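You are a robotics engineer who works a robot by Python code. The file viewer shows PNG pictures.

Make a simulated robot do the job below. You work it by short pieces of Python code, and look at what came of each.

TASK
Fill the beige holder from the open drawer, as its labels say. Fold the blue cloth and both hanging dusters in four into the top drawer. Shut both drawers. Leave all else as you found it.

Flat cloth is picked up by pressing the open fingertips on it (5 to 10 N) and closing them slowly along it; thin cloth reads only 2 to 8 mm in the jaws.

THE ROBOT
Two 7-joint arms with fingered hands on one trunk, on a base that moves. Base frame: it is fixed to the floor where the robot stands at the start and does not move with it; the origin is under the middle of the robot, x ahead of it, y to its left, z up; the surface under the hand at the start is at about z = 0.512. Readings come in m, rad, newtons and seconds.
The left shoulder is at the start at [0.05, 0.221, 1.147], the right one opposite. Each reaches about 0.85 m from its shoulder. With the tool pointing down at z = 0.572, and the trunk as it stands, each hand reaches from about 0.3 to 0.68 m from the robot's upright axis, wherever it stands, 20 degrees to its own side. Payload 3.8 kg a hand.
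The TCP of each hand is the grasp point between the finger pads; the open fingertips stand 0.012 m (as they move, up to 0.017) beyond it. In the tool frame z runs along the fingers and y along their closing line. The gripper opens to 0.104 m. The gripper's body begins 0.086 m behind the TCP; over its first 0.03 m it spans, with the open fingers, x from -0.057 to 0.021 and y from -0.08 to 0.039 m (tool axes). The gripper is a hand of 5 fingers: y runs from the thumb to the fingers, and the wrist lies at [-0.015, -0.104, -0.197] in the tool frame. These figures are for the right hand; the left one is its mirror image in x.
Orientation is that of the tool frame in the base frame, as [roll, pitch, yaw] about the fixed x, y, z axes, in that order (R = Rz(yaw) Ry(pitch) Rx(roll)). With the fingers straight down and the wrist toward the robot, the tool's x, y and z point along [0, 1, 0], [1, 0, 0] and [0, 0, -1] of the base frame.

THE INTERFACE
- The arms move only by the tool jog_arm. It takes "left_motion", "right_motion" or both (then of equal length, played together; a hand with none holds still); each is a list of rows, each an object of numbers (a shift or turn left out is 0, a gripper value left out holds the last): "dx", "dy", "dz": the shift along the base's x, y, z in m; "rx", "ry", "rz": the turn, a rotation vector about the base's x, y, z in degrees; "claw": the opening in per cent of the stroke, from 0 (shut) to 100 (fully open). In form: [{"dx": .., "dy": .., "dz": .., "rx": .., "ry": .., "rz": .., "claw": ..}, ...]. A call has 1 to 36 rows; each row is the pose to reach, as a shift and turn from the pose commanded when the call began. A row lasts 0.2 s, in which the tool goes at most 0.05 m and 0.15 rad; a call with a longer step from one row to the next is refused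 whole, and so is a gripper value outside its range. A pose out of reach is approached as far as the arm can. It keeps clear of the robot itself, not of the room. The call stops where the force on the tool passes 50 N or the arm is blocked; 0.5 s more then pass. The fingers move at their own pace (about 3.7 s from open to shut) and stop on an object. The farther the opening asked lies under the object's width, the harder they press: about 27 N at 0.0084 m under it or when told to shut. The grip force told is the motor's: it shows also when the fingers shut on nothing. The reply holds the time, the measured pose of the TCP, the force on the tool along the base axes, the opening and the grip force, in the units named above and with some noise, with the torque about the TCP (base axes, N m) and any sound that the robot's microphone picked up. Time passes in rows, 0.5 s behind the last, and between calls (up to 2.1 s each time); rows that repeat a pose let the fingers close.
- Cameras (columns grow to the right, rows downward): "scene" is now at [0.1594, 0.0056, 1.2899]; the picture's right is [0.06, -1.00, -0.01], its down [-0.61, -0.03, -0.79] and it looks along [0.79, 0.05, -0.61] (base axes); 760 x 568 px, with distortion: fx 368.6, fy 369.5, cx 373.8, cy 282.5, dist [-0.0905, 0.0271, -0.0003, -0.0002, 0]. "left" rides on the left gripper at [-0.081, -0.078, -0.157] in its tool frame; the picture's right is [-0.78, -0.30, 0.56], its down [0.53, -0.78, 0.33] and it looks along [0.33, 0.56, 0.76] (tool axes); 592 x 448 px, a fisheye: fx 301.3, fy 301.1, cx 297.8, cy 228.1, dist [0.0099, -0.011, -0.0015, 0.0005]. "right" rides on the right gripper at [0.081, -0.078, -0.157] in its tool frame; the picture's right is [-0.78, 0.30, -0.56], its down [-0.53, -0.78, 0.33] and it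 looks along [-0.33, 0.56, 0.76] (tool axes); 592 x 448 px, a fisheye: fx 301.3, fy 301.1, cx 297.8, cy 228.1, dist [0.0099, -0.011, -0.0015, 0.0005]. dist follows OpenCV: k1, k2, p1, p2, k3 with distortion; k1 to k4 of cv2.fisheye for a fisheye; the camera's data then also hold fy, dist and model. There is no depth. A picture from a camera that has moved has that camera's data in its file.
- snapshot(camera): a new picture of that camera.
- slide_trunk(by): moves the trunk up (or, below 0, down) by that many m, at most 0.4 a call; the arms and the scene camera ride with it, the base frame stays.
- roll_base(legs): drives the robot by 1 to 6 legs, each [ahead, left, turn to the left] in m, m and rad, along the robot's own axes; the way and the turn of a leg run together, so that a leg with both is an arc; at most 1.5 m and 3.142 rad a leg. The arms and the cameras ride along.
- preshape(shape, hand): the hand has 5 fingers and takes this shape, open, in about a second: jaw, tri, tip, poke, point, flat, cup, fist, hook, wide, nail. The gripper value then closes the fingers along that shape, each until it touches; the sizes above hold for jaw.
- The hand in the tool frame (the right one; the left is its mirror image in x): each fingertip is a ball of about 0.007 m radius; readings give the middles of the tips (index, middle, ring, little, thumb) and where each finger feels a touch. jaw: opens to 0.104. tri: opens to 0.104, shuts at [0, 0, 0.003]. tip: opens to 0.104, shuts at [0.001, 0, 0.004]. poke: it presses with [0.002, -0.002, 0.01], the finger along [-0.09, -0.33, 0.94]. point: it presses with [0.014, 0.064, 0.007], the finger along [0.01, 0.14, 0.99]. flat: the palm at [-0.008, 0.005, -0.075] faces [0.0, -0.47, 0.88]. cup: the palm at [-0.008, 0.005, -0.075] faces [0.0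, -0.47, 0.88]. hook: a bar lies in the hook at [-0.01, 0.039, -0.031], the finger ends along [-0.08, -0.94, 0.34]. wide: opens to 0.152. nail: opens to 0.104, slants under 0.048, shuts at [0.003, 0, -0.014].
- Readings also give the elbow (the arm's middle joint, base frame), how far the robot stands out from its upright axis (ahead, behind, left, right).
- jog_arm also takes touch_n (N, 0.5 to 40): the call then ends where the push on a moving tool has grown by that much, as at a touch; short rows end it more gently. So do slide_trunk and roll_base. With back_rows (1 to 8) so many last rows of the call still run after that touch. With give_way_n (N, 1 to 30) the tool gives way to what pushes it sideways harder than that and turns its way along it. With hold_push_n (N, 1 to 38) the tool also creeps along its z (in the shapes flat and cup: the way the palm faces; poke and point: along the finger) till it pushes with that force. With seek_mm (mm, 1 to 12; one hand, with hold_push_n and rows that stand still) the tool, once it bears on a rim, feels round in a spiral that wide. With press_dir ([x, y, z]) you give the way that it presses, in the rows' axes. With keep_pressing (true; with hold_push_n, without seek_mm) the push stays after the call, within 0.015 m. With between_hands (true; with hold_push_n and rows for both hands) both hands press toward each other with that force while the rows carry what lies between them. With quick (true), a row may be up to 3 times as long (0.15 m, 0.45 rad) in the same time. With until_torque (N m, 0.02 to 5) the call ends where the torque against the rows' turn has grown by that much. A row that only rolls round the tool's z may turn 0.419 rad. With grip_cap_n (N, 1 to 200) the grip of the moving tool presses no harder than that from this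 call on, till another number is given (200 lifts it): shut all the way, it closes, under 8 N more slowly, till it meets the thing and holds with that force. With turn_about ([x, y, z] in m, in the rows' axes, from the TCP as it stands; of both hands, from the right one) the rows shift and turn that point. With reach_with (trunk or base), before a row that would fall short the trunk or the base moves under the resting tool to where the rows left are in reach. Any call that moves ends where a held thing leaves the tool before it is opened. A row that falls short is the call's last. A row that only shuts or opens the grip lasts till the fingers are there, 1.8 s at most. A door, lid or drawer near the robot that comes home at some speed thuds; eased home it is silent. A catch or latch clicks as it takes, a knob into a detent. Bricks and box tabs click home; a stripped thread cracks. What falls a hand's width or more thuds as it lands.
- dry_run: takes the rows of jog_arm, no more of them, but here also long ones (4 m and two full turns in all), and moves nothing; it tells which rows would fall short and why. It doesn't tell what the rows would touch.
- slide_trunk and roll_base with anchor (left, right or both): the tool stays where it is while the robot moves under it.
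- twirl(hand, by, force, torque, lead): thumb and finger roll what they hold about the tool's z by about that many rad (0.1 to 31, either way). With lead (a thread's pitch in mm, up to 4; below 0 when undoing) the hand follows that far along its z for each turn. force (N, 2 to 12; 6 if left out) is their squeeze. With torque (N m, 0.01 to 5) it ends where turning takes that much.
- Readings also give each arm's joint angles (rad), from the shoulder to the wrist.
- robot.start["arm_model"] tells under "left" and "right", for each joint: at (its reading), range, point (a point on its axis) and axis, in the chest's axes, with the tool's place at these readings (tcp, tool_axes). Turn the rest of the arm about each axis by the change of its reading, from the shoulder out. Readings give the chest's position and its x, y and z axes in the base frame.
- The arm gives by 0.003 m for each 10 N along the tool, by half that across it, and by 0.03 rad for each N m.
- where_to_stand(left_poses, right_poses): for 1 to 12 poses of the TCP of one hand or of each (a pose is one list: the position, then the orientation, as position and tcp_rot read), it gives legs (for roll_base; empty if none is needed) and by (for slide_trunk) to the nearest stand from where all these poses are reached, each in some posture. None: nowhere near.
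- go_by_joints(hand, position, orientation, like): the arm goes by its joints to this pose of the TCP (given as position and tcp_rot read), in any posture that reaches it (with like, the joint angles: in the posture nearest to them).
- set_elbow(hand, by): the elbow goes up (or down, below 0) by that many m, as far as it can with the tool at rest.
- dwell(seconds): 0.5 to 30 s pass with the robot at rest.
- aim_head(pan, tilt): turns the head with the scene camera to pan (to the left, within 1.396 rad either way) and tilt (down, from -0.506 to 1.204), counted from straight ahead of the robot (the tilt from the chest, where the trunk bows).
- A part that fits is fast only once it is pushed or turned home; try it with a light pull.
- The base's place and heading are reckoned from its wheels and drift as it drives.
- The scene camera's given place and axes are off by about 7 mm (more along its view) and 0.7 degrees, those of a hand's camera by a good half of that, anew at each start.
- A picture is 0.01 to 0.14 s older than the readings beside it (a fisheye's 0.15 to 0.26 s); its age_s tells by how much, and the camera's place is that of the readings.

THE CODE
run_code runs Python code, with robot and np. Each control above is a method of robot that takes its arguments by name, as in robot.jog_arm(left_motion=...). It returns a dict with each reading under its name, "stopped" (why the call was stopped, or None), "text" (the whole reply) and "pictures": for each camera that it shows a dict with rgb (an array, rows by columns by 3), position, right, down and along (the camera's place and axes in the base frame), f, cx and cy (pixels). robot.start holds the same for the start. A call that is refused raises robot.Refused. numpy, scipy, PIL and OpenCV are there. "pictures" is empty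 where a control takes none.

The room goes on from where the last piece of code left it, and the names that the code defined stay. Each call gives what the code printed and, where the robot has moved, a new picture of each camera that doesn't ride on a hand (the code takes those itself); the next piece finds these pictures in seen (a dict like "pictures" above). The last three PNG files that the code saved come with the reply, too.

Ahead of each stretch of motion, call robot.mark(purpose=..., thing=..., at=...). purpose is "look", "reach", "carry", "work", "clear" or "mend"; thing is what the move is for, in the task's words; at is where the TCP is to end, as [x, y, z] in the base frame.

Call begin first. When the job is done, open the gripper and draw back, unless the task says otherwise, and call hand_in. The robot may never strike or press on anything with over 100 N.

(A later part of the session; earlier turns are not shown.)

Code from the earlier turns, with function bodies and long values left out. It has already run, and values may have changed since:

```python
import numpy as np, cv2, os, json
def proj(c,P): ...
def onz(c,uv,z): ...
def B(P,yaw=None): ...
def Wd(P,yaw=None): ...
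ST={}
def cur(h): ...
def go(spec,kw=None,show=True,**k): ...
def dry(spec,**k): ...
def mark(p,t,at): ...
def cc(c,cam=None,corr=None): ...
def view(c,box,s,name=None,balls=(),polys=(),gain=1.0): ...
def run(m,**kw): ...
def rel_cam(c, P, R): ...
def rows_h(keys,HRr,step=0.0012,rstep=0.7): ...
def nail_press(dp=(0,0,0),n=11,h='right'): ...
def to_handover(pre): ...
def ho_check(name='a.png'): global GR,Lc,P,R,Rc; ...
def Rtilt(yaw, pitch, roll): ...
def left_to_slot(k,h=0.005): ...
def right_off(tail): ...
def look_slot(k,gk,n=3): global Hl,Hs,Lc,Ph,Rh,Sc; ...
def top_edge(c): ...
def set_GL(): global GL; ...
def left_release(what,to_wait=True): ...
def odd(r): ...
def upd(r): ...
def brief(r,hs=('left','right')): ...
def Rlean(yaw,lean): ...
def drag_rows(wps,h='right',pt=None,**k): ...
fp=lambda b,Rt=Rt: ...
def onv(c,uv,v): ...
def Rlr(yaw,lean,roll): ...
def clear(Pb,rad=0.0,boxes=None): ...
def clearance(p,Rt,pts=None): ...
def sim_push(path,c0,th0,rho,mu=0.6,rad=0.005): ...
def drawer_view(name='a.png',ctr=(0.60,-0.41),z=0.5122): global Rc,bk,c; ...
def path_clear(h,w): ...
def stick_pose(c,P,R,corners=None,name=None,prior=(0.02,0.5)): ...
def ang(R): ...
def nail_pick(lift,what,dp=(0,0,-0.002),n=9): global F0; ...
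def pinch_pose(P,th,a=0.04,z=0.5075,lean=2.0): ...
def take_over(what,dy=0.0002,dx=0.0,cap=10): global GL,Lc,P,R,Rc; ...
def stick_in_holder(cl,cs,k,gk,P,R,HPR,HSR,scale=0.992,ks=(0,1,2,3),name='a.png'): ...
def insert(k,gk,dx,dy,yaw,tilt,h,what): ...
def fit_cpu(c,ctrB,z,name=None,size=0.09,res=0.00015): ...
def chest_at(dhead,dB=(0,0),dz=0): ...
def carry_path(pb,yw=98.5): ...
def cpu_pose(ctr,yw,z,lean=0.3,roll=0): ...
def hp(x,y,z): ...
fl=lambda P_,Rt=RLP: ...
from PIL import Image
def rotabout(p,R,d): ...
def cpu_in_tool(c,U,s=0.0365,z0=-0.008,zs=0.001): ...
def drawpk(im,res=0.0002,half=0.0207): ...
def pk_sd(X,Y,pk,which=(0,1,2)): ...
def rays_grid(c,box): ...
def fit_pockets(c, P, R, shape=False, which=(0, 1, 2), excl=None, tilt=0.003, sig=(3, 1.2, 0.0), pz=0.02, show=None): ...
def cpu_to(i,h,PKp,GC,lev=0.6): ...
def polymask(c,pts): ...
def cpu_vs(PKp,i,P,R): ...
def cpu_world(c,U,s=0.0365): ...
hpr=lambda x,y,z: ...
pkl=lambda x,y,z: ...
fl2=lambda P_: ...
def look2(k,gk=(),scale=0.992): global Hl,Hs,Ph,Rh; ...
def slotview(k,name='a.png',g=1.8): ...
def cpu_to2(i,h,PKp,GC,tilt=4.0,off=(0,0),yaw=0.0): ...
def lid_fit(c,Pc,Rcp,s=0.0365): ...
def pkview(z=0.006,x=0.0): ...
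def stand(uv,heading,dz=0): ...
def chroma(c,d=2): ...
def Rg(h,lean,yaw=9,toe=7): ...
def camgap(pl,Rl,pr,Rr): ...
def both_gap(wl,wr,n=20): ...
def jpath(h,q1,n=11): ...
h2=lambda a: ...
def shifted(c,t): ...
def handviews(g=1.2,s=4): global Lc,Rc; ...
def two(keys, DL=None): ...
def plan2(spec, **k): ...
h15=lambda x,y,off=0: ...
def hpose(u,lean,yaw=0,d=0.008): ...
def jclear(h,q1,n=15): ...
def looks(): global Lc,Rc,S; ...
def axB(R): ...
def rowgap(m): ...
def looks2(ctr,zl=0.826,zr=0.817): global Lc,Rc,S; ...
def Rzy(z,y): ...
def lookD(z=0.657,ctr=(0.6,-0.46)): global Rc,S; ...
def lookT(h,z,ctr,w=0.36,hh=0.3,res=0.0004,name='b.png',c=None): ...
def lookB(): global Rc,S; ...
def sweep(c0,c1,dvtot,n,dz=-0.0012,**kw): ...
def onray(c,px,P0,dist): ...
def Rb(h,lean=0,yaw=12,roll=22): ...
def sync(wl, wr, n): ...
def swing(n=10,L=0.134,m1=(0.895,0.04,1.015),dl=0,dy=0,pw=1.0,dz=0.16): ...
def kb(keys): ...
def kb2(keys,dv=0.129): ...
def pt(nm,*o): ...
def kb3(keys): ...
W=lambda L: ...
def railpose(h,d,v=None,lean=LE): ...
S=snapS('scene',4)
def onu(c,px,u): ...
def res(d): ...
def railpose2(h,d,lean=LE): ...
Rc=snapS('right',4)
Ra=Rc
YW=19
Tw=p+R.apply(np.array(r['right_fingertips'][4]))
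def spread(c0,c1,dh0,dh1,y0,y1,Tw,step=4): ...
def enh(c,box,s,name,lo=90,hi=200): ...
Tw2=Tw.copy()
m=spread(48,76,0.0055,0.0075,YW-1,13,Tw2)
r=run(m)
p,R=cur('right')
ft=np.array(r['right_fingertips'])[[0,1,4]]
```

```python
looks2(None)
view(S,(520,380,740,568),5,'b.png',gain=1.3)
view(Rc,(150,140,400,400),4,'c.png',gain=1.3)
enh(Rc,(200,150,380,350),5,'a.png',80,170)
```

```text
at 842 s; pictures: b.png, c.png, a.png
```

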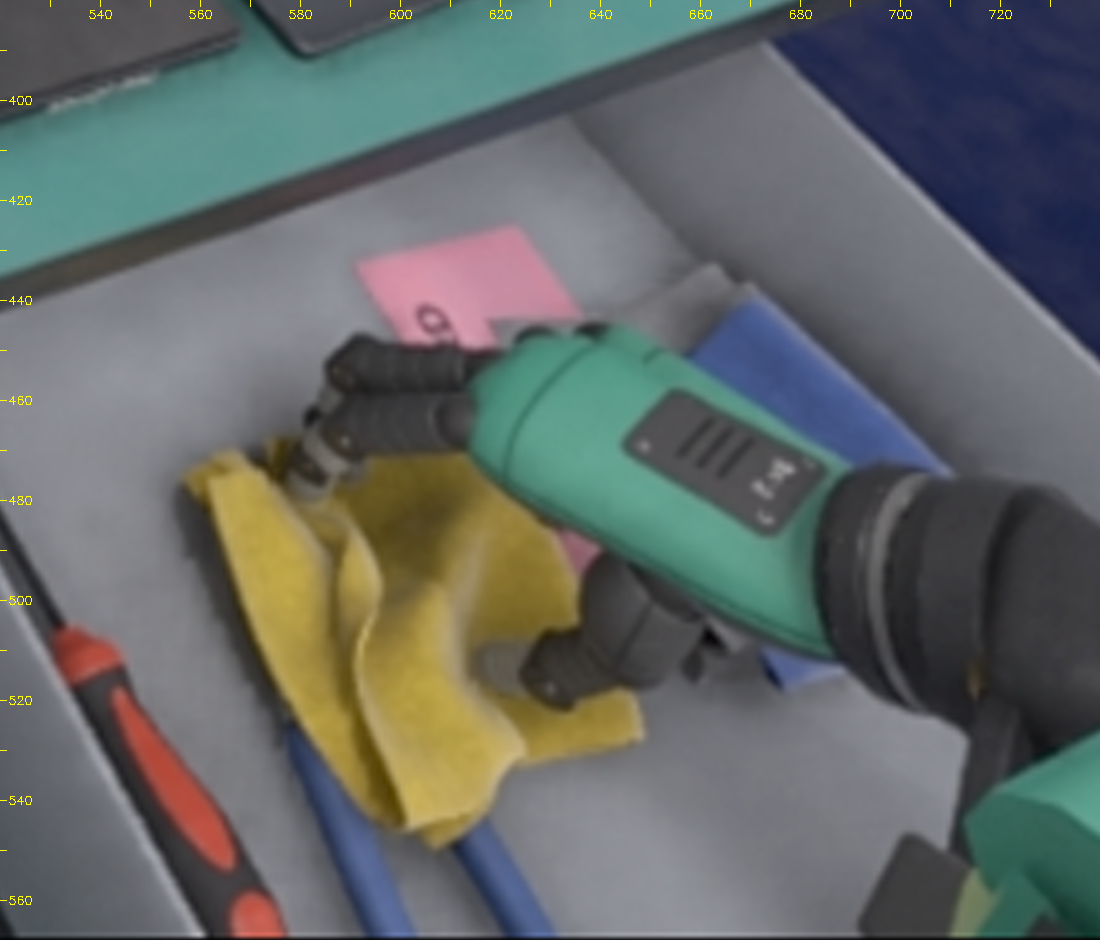

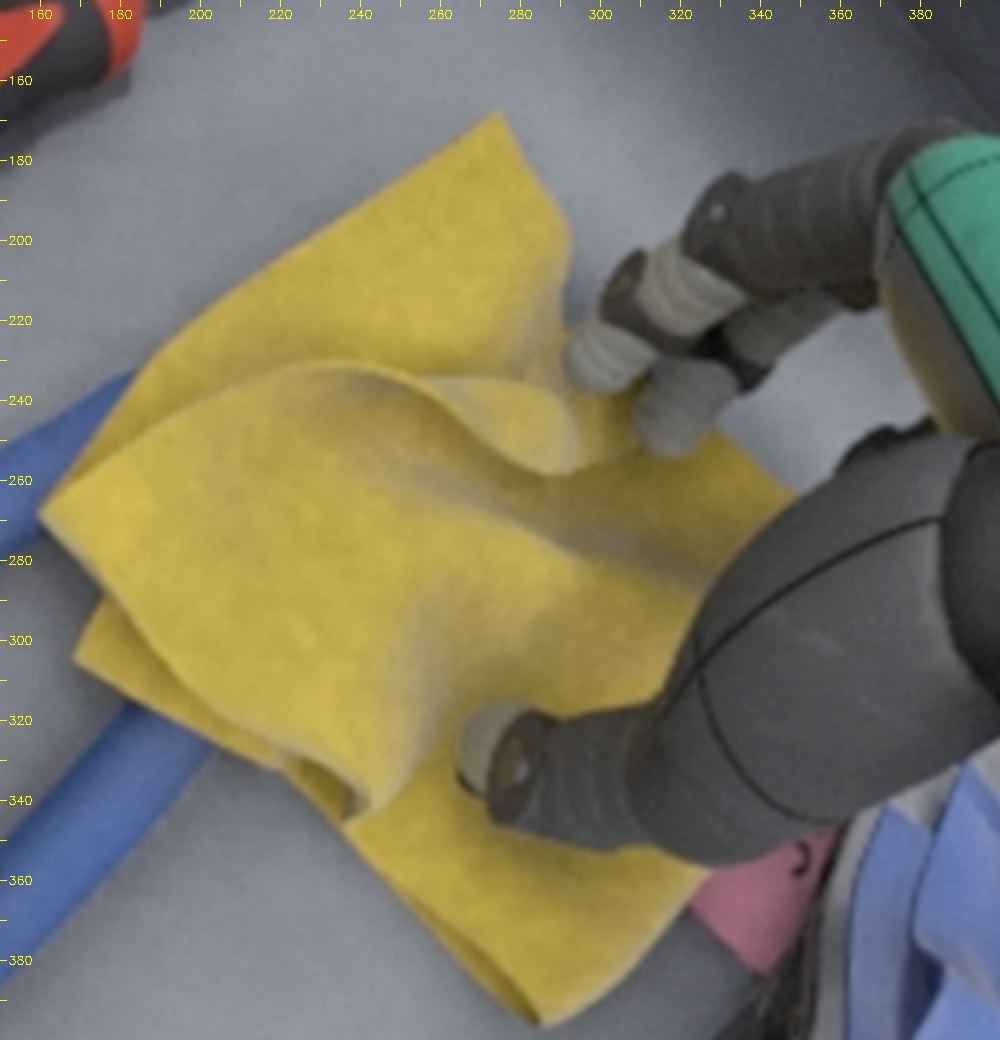

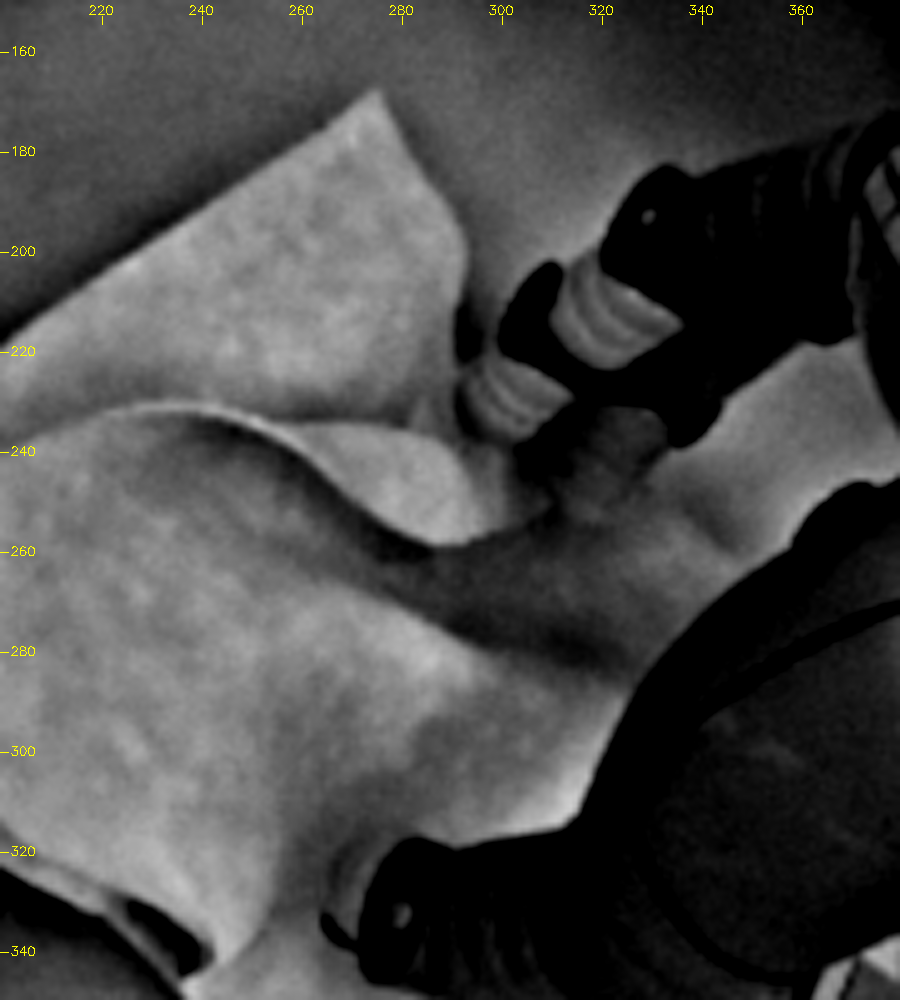

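```python
rr=upd(robot.snapshot(camera='right')); brief(rr,('right',)); print(rr.get('right_fingertips'), rr.get('right_torque'))
p,R=cur('right'); ft=np.array(ST['right_fingertips'])[[0,1,4]]; tw=p+R.apply(ft); print([B(x) for x in tw], axB(R))
print('thumb by scene',B(onz(S,(620,513),0.668)),'index',B(onz(S,(582,476),0.674)))
print('proj',[proj(cc(S),x) if True else 0 for x in tw])
c_=lookT('right',0.672,(0.60,-0.37),w=0.28,hh=0.26,res=0.0003,name='a.png',c=Rc)
c_=lookT('right',0.672,(0.60,-0.37),w=0.28,hh=0.26,res=0.0003,name='b.png',c=Ra)
```

```text
!! taken
t None stopped: None
None None
[array([ 0.6581, -0.3671,  0.6744]), array([ 0.661 , -0.3854,  0.6749]), array([ 0.5647, -0.3991,  0.6673])] [[-0.23  0.97 -0.  ]
 [ 0.97  0.23  0.09]
 [ 0.09  0.02 -1.  ]]
thumb by scene [ 0.5889 -0.3967  0.668 ] index [ 0.6562 -0.3715  0.674 ]
proj [array([579.3297, 475.6349]), array([586.7913, 470.5331]), array([632.2085, 528.6861])]
at 842 s; pictures: a.png, b.png
```

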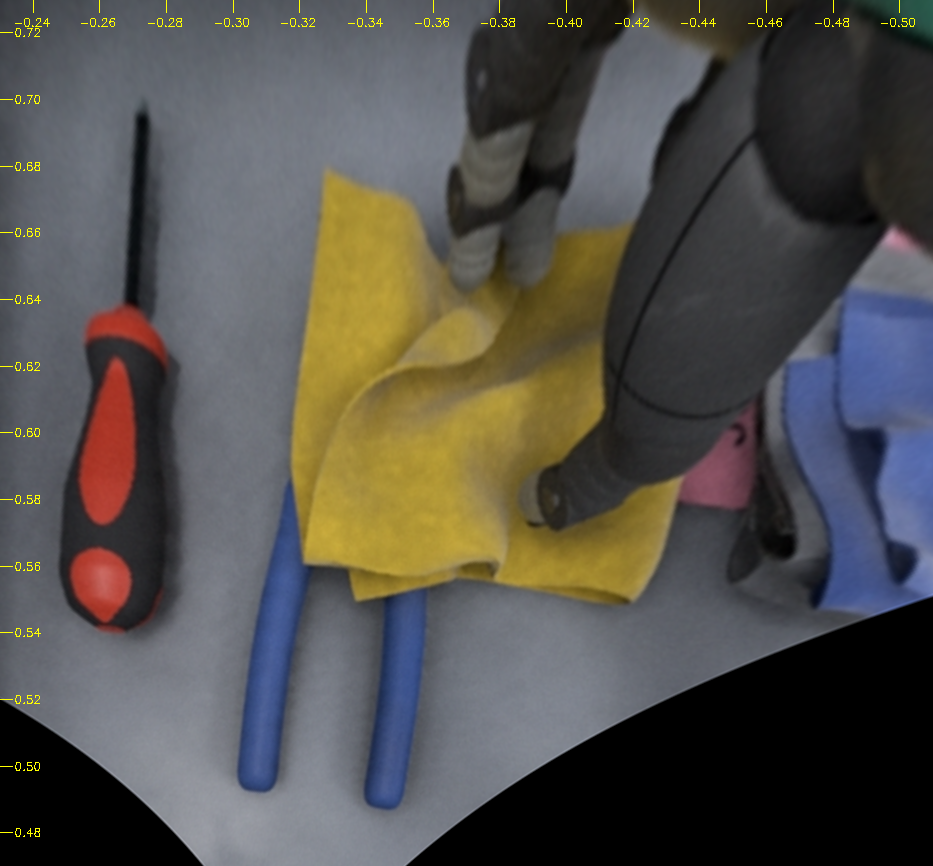

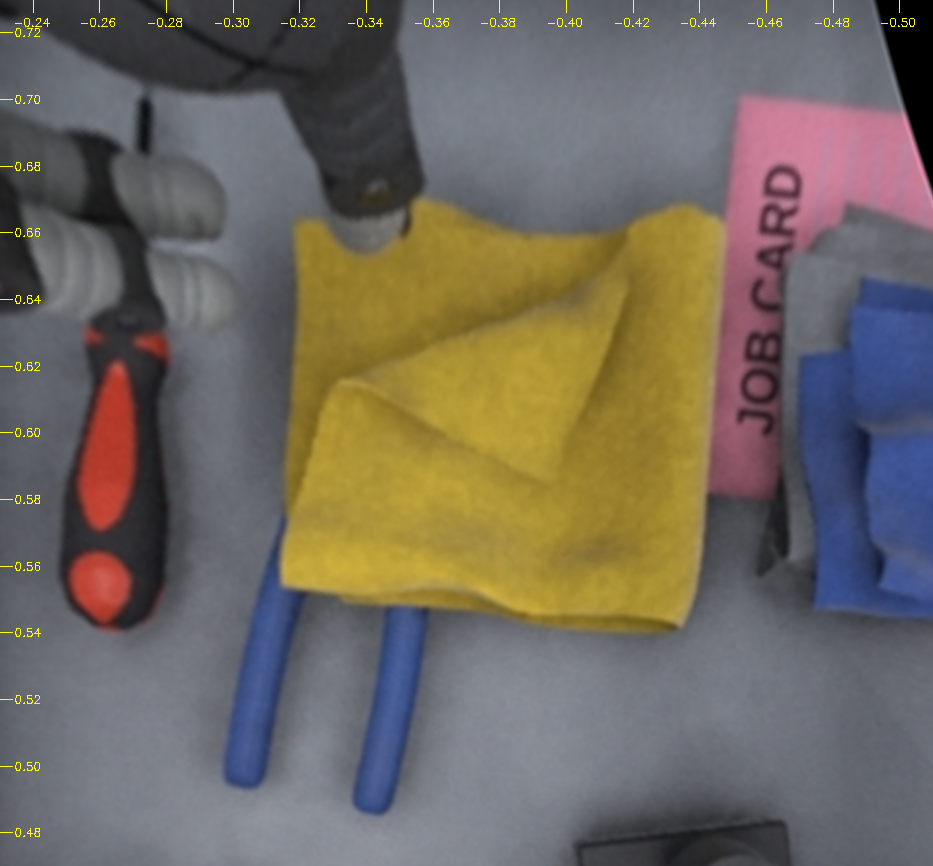

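```python
Tw3=Tw.copy(); Tw3[2]+=0.0012
m=spread(76,100,0.0070,0.0105,14,25,Tw3); rows=m['right_motion']
last=rows[-1]
for dz in (0.001,0.003,0.007,0.014,0.024):
    q=dict(last); q['dz']=round(last['dz']+dz,5); rows.append(q)
print(rows[0],rows[5]); print(robot.dry_run(**m)['text'][:80])
r=run(m)
p,R=cur('right'); ft=np.array(r['right_fingertips'])[[0,1,4]]; print(ft,[B(x) for x in p+R.apply(ft)])
```

```text
{'dx': -7e-05, 'dy': 0.00303, 'dz': 0.00179, 'rx': 0.13991, 'ry': 0.10611, 'rz': 2.65738, 'claw': 80.0} {'dx': 0.00418, 'dy': 0.01577, 'dz': 0.00325, 'rx': 0.39605, 'ry': -0.34181, 'rz': 11.82476, 'claw': 100.0}
every row is in reach
right fingertips at the last pose, as now bent (base frame
t 844.6 stopped: None
  right B [ 0.6219 -0.3725  0.7008] F [0.2, 0.1, -0.1]  w 0.0962 gf 0.0 elb [ 0.25 -0.35  1.07] q [ 2.05  2.38 -2.5   1.88  1.91 -0.59 -1.28] touch None
[[ 0.0091  0.058   0.0032]
 [-0.0083  0.0585  0.0037]
 [ 0.     -0.0603  0.0028]] [array([ 0.6708, -0.34  ,  0.7031]), array([ 0.6786, -0.3555,  0.7026]), array([ 0.5676, -0.3975,  0.6923])]
at 845 s; pictures: scene
```

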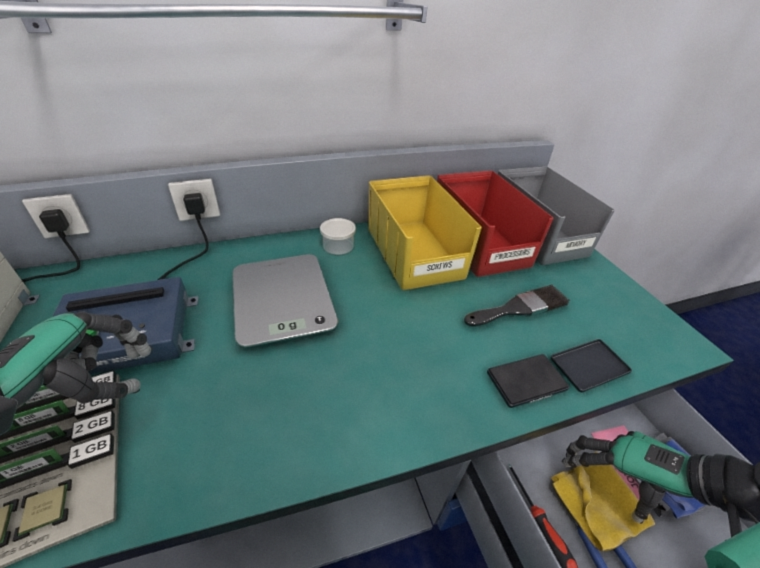

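```python
looks2(None)
view(S,(520,380,740,568),5,'b.png',gain=1.3)
view(Rc,(140,140,390,400),4,'c.png',gain=1.3)
c_=lookT('right',0.674,(0.60,-0.38),w=0.26,hh=0.24,res=0.00027,name='a.png',c=Rc)
```

```text
at 851 s; pictures: b.png, c.png, a.png
```

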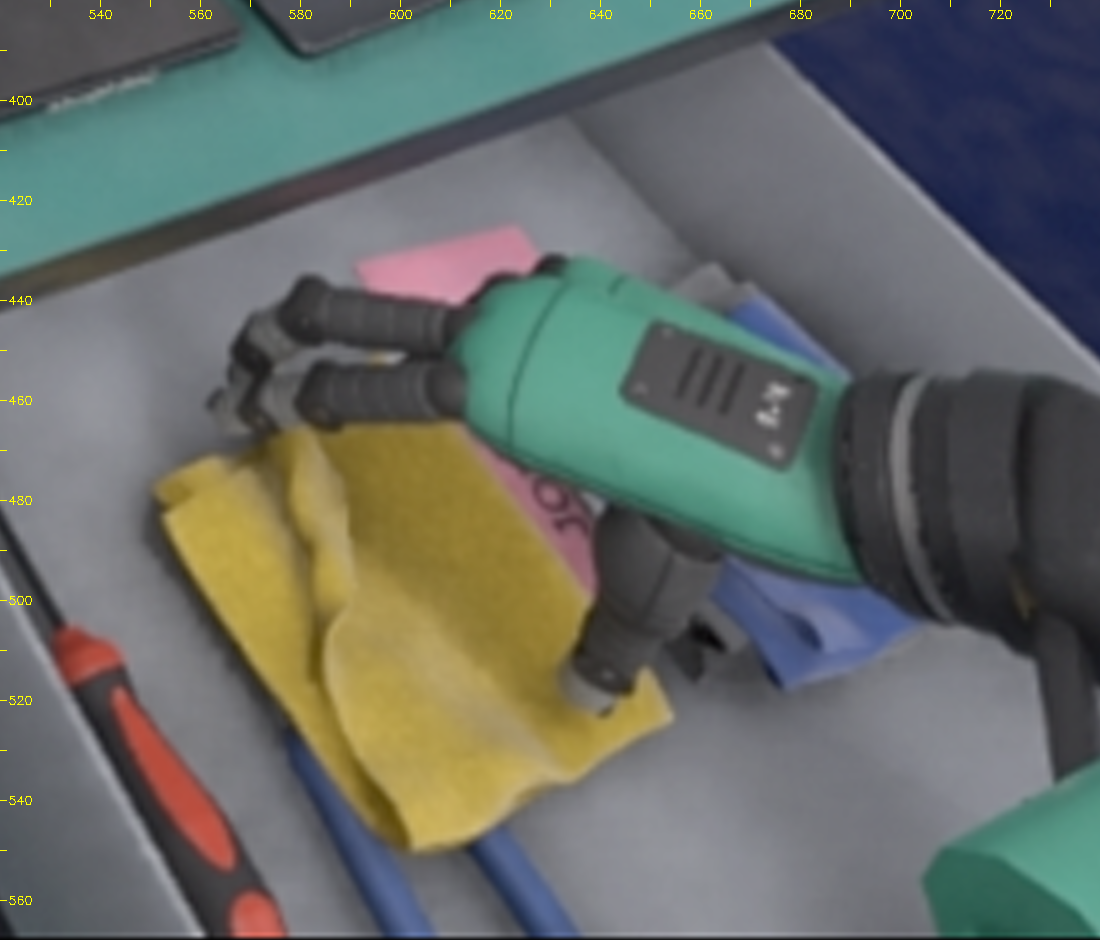

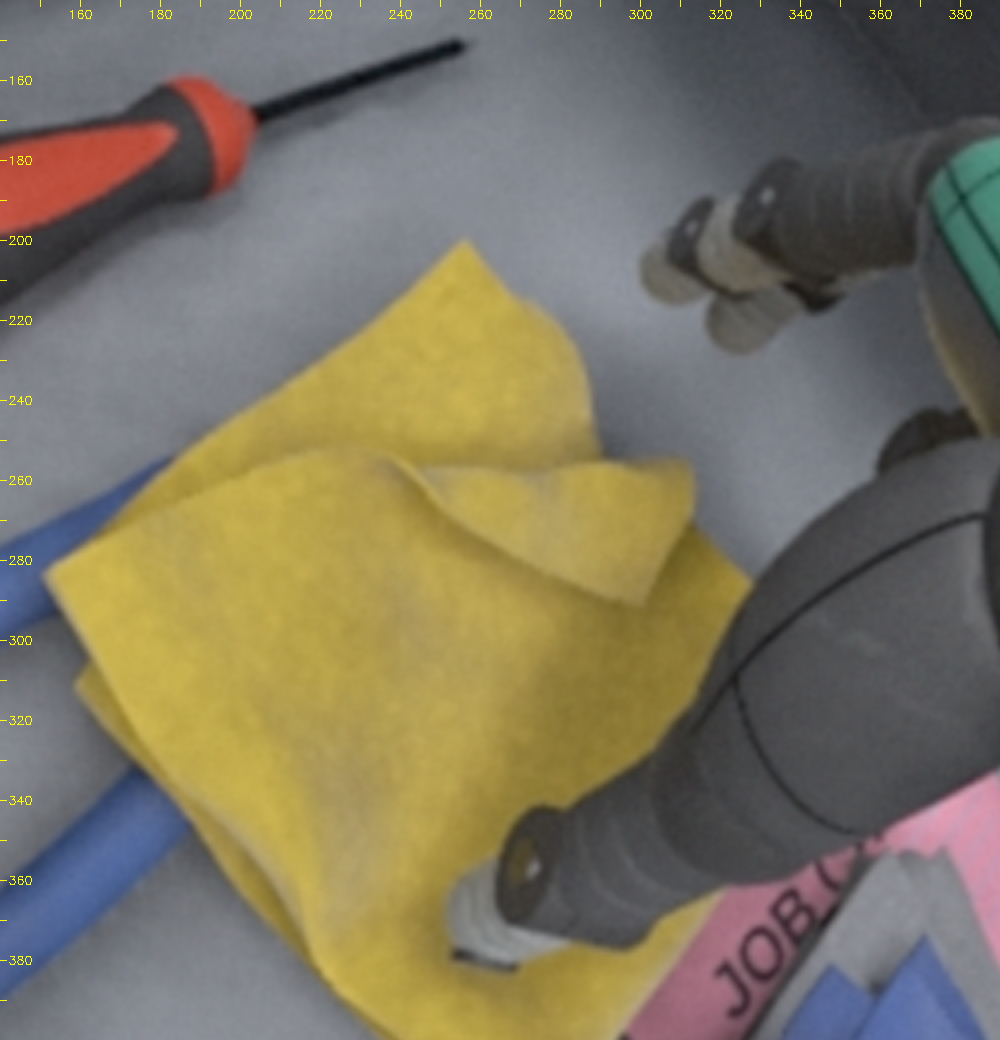

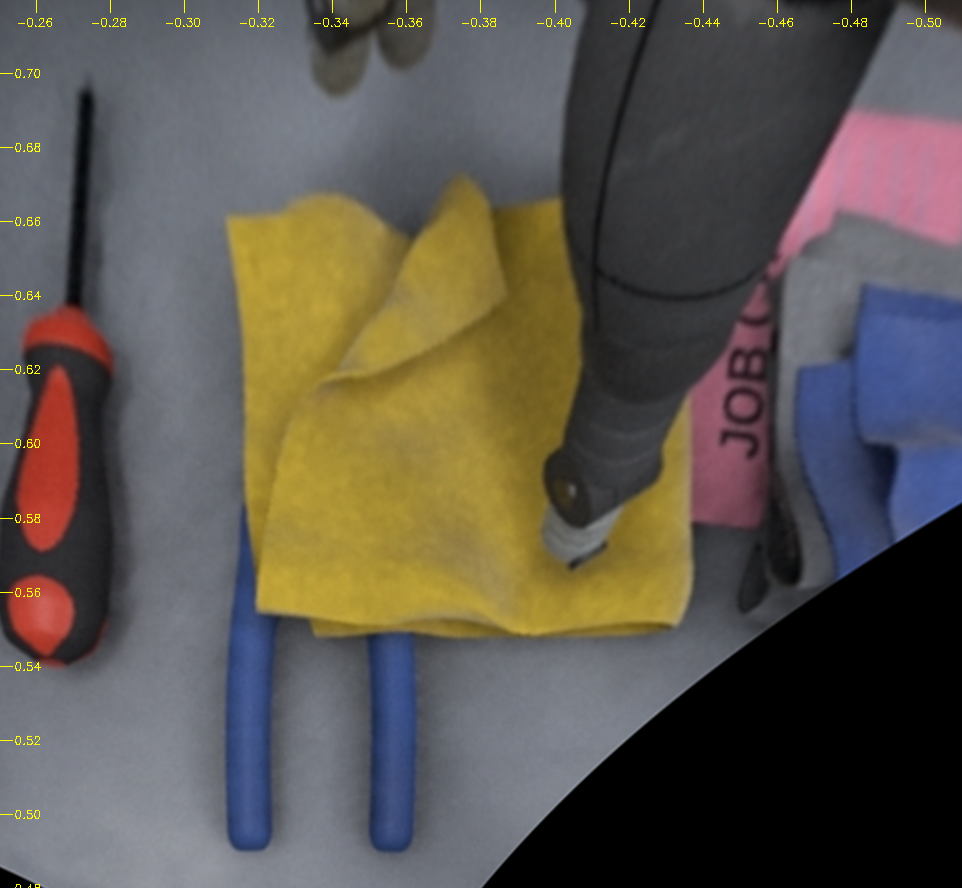

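```python
Rb=Rc; Sb=S
enh(Sb,(545,440,665,560),8,'a.png',70,170)
# epipolar marks of ear tip / ends in the scene picture
im=cv2.resize(cc(Sb)['rgb'][440:560,545:665],None,fx=8,fy=8,interpolation=cv2.INTER_CUBIC); im=np.clip(im*1.3,0,255).astype(np.uint8).copy()
for nm,px,col in (('tip',(300.5,290.5),(255,0,0)),('lend',(238,254),(0,0,255)),('rend',(312,256),(0,255,0)),('mid',(270,276),(255,0,255))):
    for z in (0.665,0.675,0.685,0.695,0.705):
        P=onz(Rb,px,z); q=proj(cc(Sb),P); x,y=int((q[0]-545+.5)*8),int((q[1]-440+.5)*8)
        cv2.circle(im,(x,y),3,col,-1); cv2.putText(im,'%d'%round(z*1000),(x+5,y+3),0,0.35,col,1)
    print(nm,[B(onz(Rb,px,z)) for z in (0.675,0.685,0.695)])
Image.fromarray(im).save('b.png')
```

```text
tip [array([ 0.6428, -0.385 ,  0.675 ]), array([ 0.6349, -0.3822,  0.685 ]), array([ 0.627 , -0.3795,  0.695 ])]
lend [array([ 0.619 , -0.3348,  0.675 ]), array([ 0.6125, -0.335 ,  0.685 ]), array([ 0.606 , -0.3351,  0.695 ])]
rend [array([ 0.6743, -0.3725,  0.675 ]), array([ 0.6646, -0.3704,  0.685 ]), array([ 0.655 , -0.3684,  0.695 ])]
mid [array([ 0.629 , -0.3611,  0.675 ]), array([ 0.622 , -0.3598,  0.685 ]), array([ 0.6149, -0.3584,  0.695 ])]
at 851 s; pictures: a.png, b.png
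```

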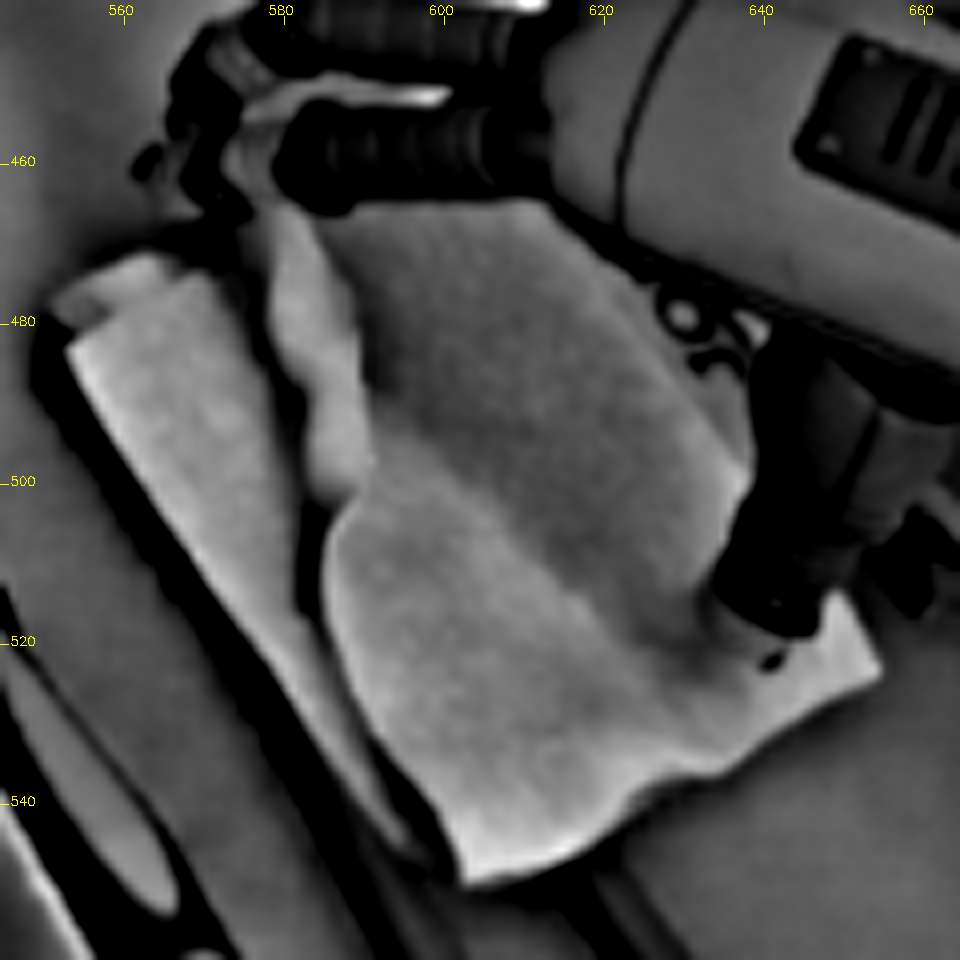

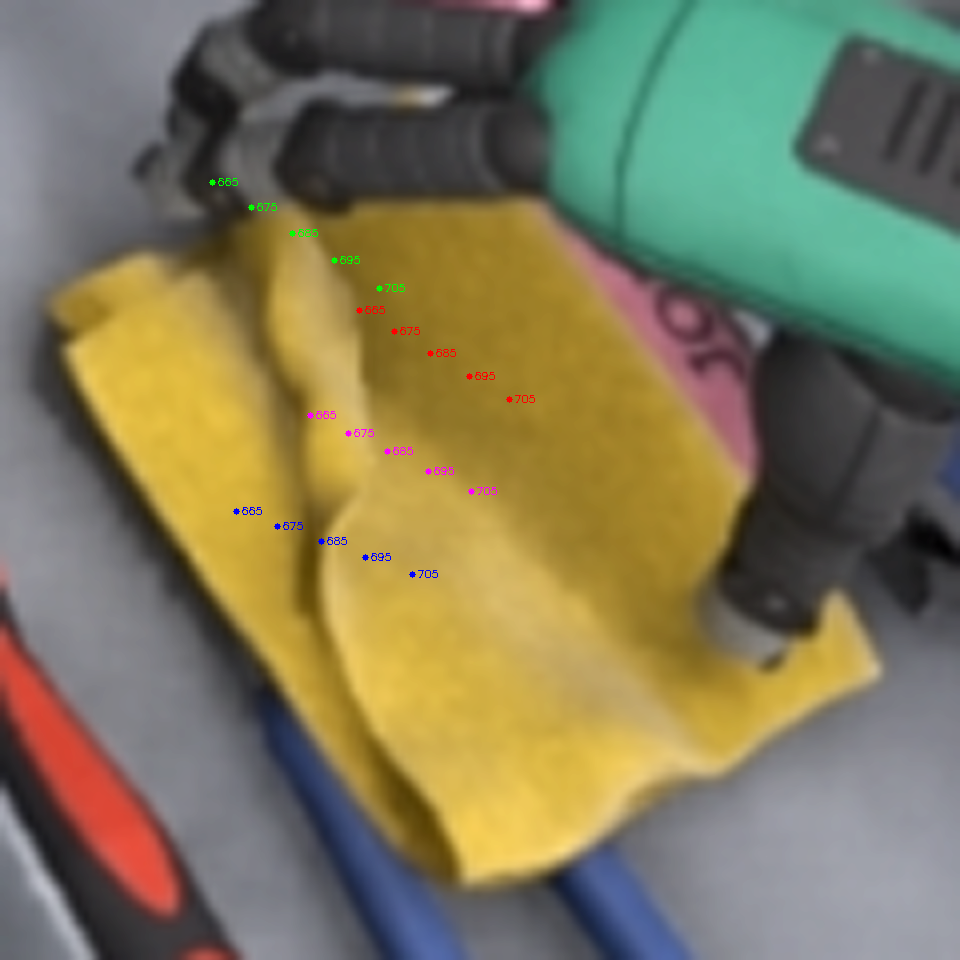

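```python
fm=np.array([0.0004,0.0583,0.0035])
def fp(posB,ang):
    R_=Rlr(*ang); return (Wd(posB)-R_.apply(fm),R_)
hv=[fp([0.668,-0.358,0.714],(26,2,0)),fp([0.640,-0.395,0.714],(28,-1,0)),fp([0.626,-0.406,0.696],(28,-3,0))]
d=dry({'right':hv},vp=0.018)
if d['text'].startswith('every row'):
    mark('mend','yellow duster (flipped corner)',hv[-1][0])
    r=go({'right':hv},vp=0.018)
    p,R=cur('right'); ft=np.array(r['right_fingertips'])[[0,1,4]]; print([B(x) for x in p+R.apply(ft)])
    looks2(None)
    view(S,(520,380,740,568),5,'b.png',gain=1.3)
    view(Rc,(140,120,390,380),4,'c.png',gain=1.3)
```

```text
7 rows: every row is in reach
right fingertips at the last pose, as now bent (base frame): [[0.685, -0.274, 0.697], [0.697, -0.286, 0.696], [0.658, -0.339, 0.758], [0.665, -0.348, 0.765], [0.599, -0.355, 0.704]]
t 854.9 stopped: None
  right B [ 0.5745 -0.4339  0.7029] F [0.0, 0.3, -0.6]  w 0.0962 gf 0.0 elb [ 0.26 -0.36  1.1 ] q [ 1.93  2.31 -2.39  1.75  1.98 -0.71 -1.38] touch None
[array([ 0.6212, -0.3986,  0.6967]), array([ 0.6298, -0.4138,  0.6961]), array([ 0.5213, -0.4623,  0.7033])]
at 859 s; pictures: scene, a.png, b.png, c.png
```

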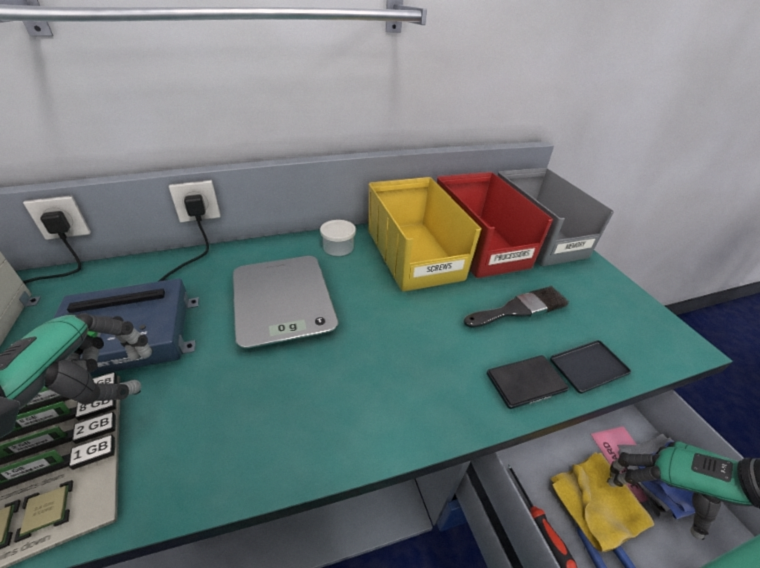

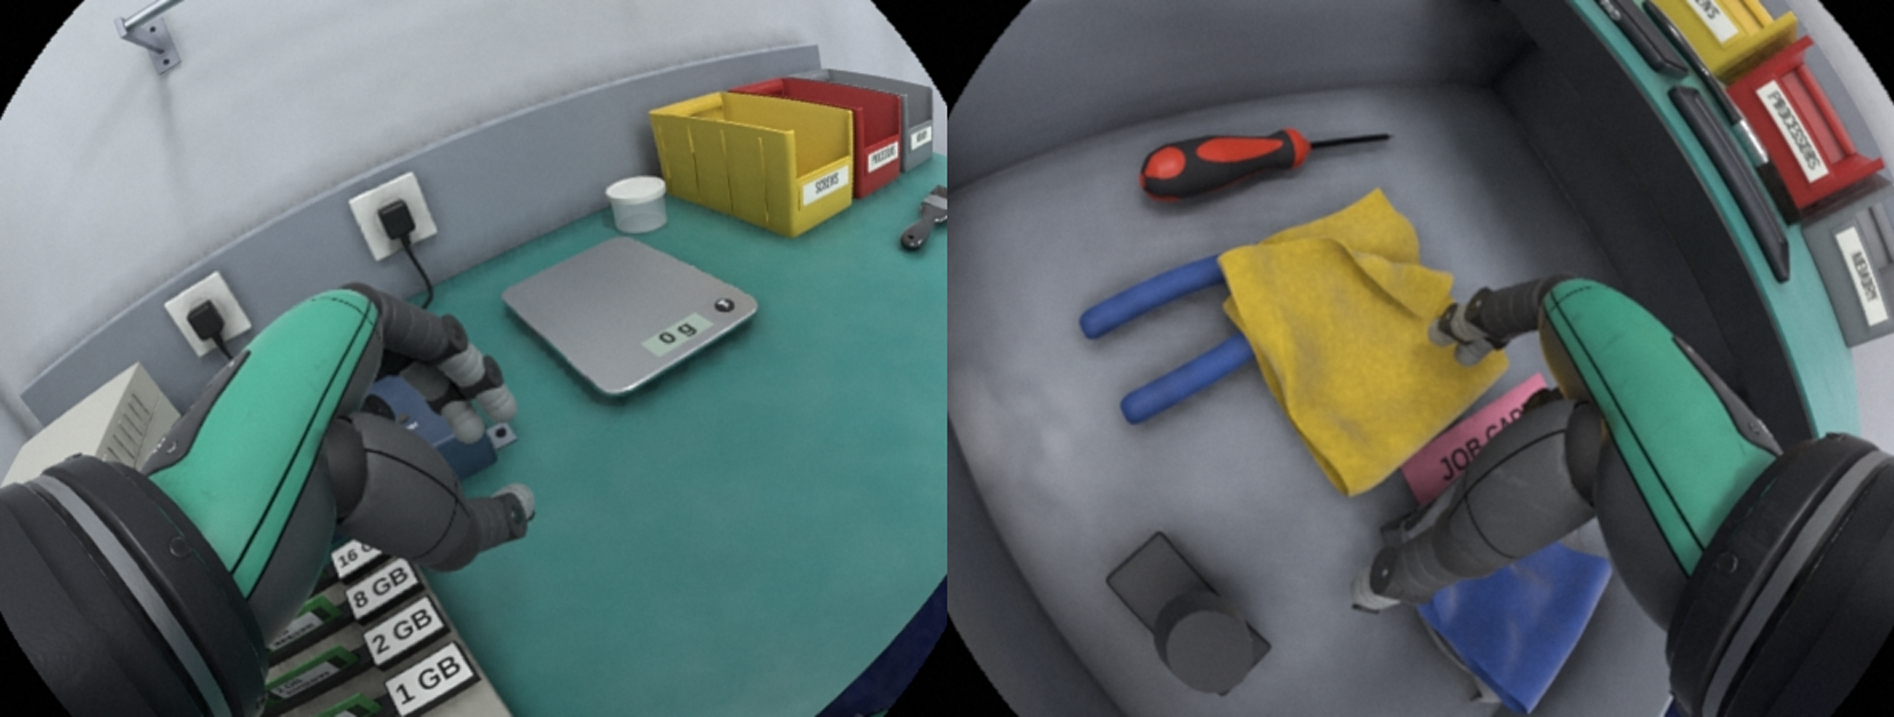

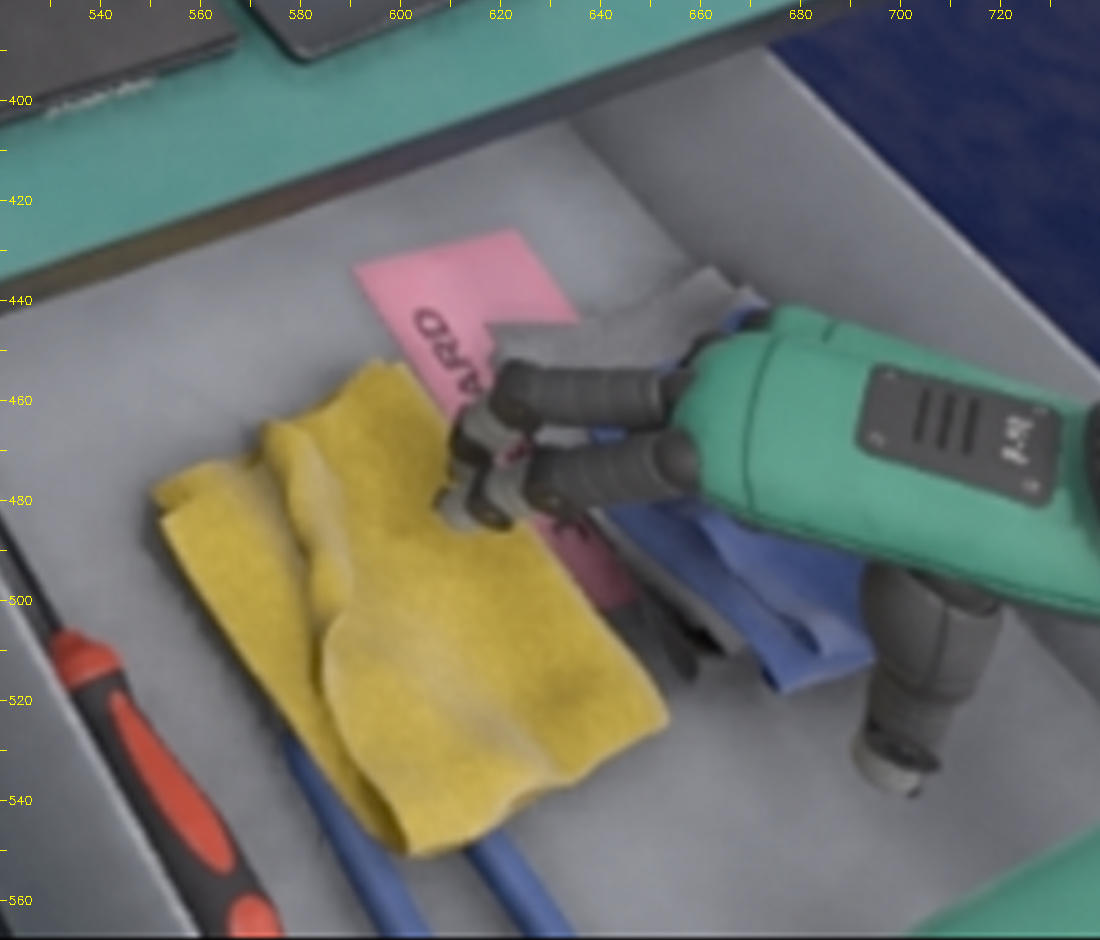

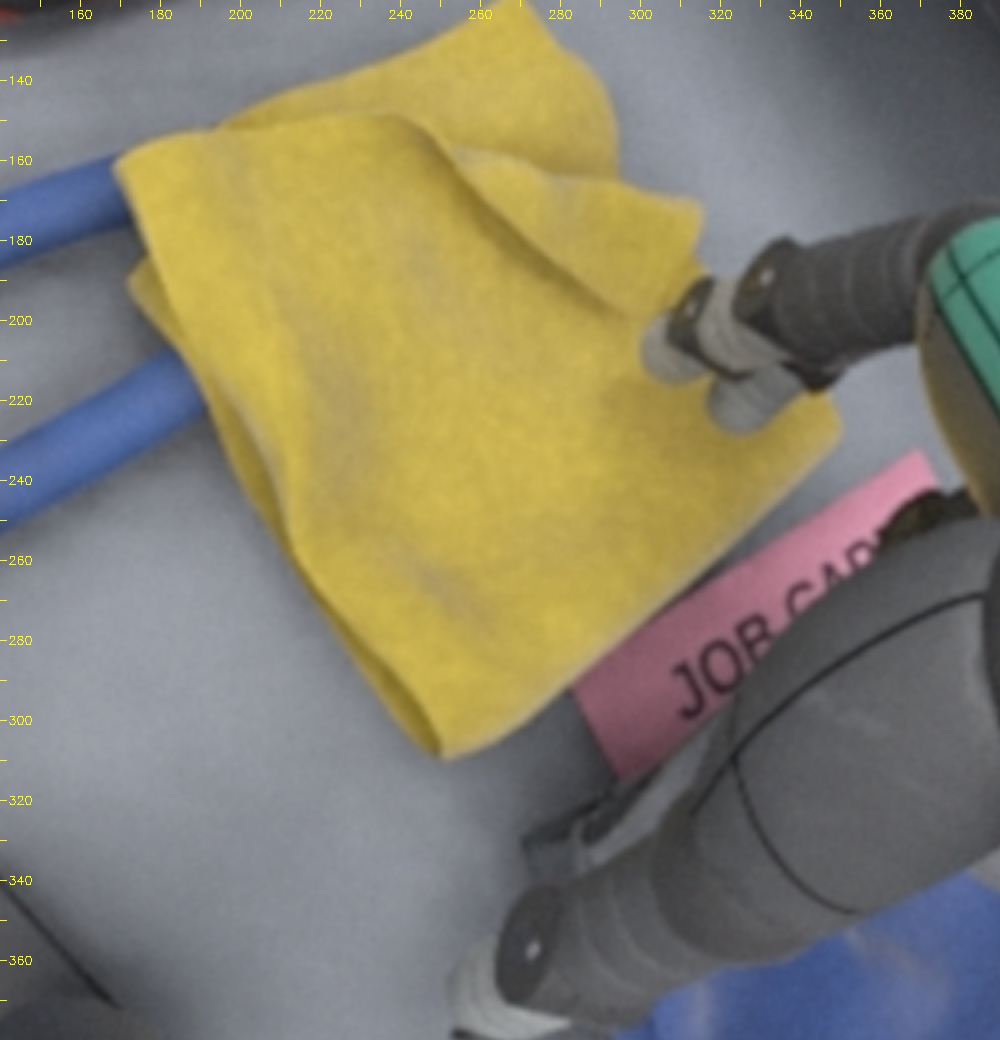

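```python
Rd=Rc
pt('tip',(Rb,(300.5,290.5)),(Rd,(299,201)))
pt('rend',(Rb,(312.5,256)),(Rd,(315.5,171.5)))
pt('lend',(Rb,(243,257)),(Rd,(252,156)))
pt('notch',(Rb,(274,257.5)),(Rd,(279,163.5)))
pt('layer3 corner',(Rb,(256,200)),(Rd,(269,117.5)))
pt('near left',(Rb,(151,283)),(Rd,(168,161.5)))
pt('near left low',(Rb,(158.5,311)),(Rd,(171.5,191)))
enh(Rd,(220,100,360,250),6,'a.png',80,170)
```

```text
tip [ 0.6521 -0.3883  0.6612] [0.0012, 0.0012]
rend [ 0.6763 -0.3731  0.6733] [0.0001, 0.0001]
lend [ 0.6187 -0.3387  0.679 ] [0.0005, 0.0005]
notch [ 0.6415 -0.3529  0.676 ] [0.0, 0.0]
layer3 corner [ 0.662  -0.3094  0.6756] [0.0002, 0.0002]
near left [ 0.5554 -0.3177  0.6788] [0.0003, 0.0003]
near left low [ 0.554  -0.3326  0.66  ] [0.0001, 0.0001]
at 859 s; pictures: a.png
```

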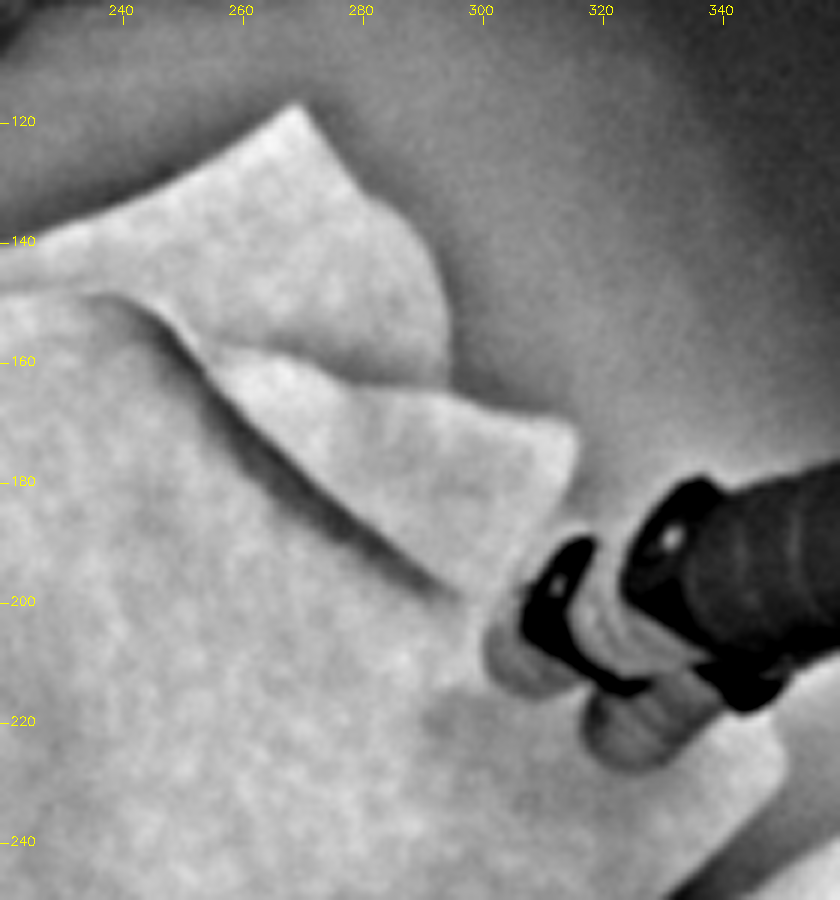

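```python
fi=np.array([0.0091,0.058,0.0032])
def ip(posB,ang):
    R_=Rlr(*ang); return (Wd(posB)-R_.apply(fi),R_)
AN=(30,-4,15)
d=dry({'right':[ip([0.650,-0.387,0.684],AN),ip([0.654,-0.382,0.6703],AN),ip([0.688,-0.326,0.674],AN)]})
mark('mend','yellow duster (flipped corner)',ip([0.688,-0.326,0.674],AN)[0])
r=go({'right':[ip([0.651,-0.386,0.682],AN)]},vp=0.012,vr=0.09)
r=go({'right':[ip([0.6535,-0.3825,0.6702],AN),ip([0.666,-0.362,0.6715],AN)]},kw=dict(touch_n=2.5),vp=0.004,ease=False)
p,R=cur('right'); ft=np.array(r['right_fingertips'])[[0,1,4]]; print([B(x) for x in p+R.apply(ft)])
```

```text
6 rows: every row is in reach
right fingertips at the last pose, as now bent (base frame): [[0.737, -0.19, 0.674], [0.749, -0.201, 0.678], [0.703, -0.242, 0.743], [0.708, -0.249, 0.753], [0.654, -0.273, 0.685]]
t 863.4 stopped: None
  right B [ 0.6054 -0.4216  0.6913] F [0.4, -0.3, -0.7]  w 0.0962 gf 0.0 elb [ 0.27 -0.37  1.1 ] q [ 1.88  2.28 -2.48  1.9   1.72 -0.35 -1.28] touch None
t 866.0 stopped: None
  right B [ 0.6199 -0.3977  0.6809] F [0.0, 0.1, 0.3]  w 0.0962 gf 0.1 elb [ 0.29 -0.38  1.11] q [ 1.84  2.17 -2.53  1.94  1.49 -0.24 -0.97] touch None
[array([ 0.6656, -0.3621,  0.6711]), array([ 0.6748, -0.3763,  0.6751]), array([ 0.568 , -0.4285,  0.6827])]
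at 866 s; pictures: scene
```

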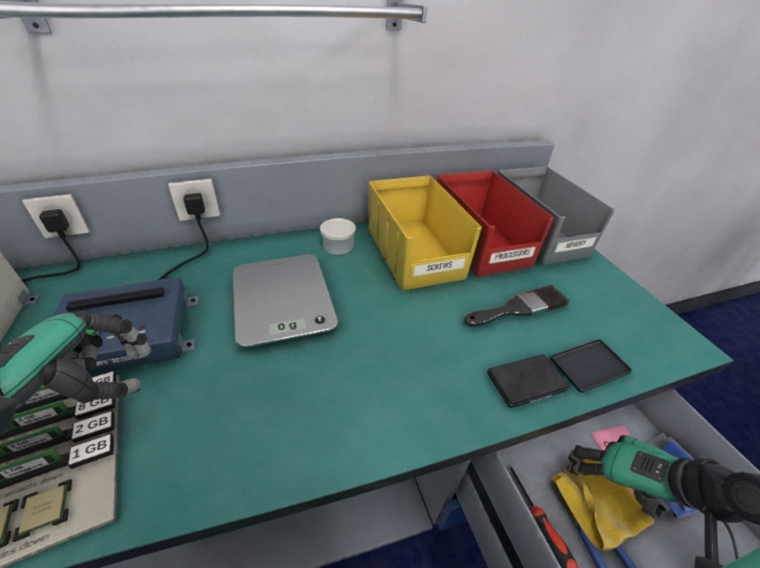

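```python
looks2(None)
view(S,(520,380,740,568),5,'b.png',gain=1.3)
view(Rc,(160,110,390,350),4,'c.png',gain=1.3)
c_=lookT('right',0.670,(0.61,-0.38),w=0.24,hh=0.22,res=0.00025,name='a.png',c=Rc)
```

```text
at 872 s; pictures: b.png, c.png, a.png
```

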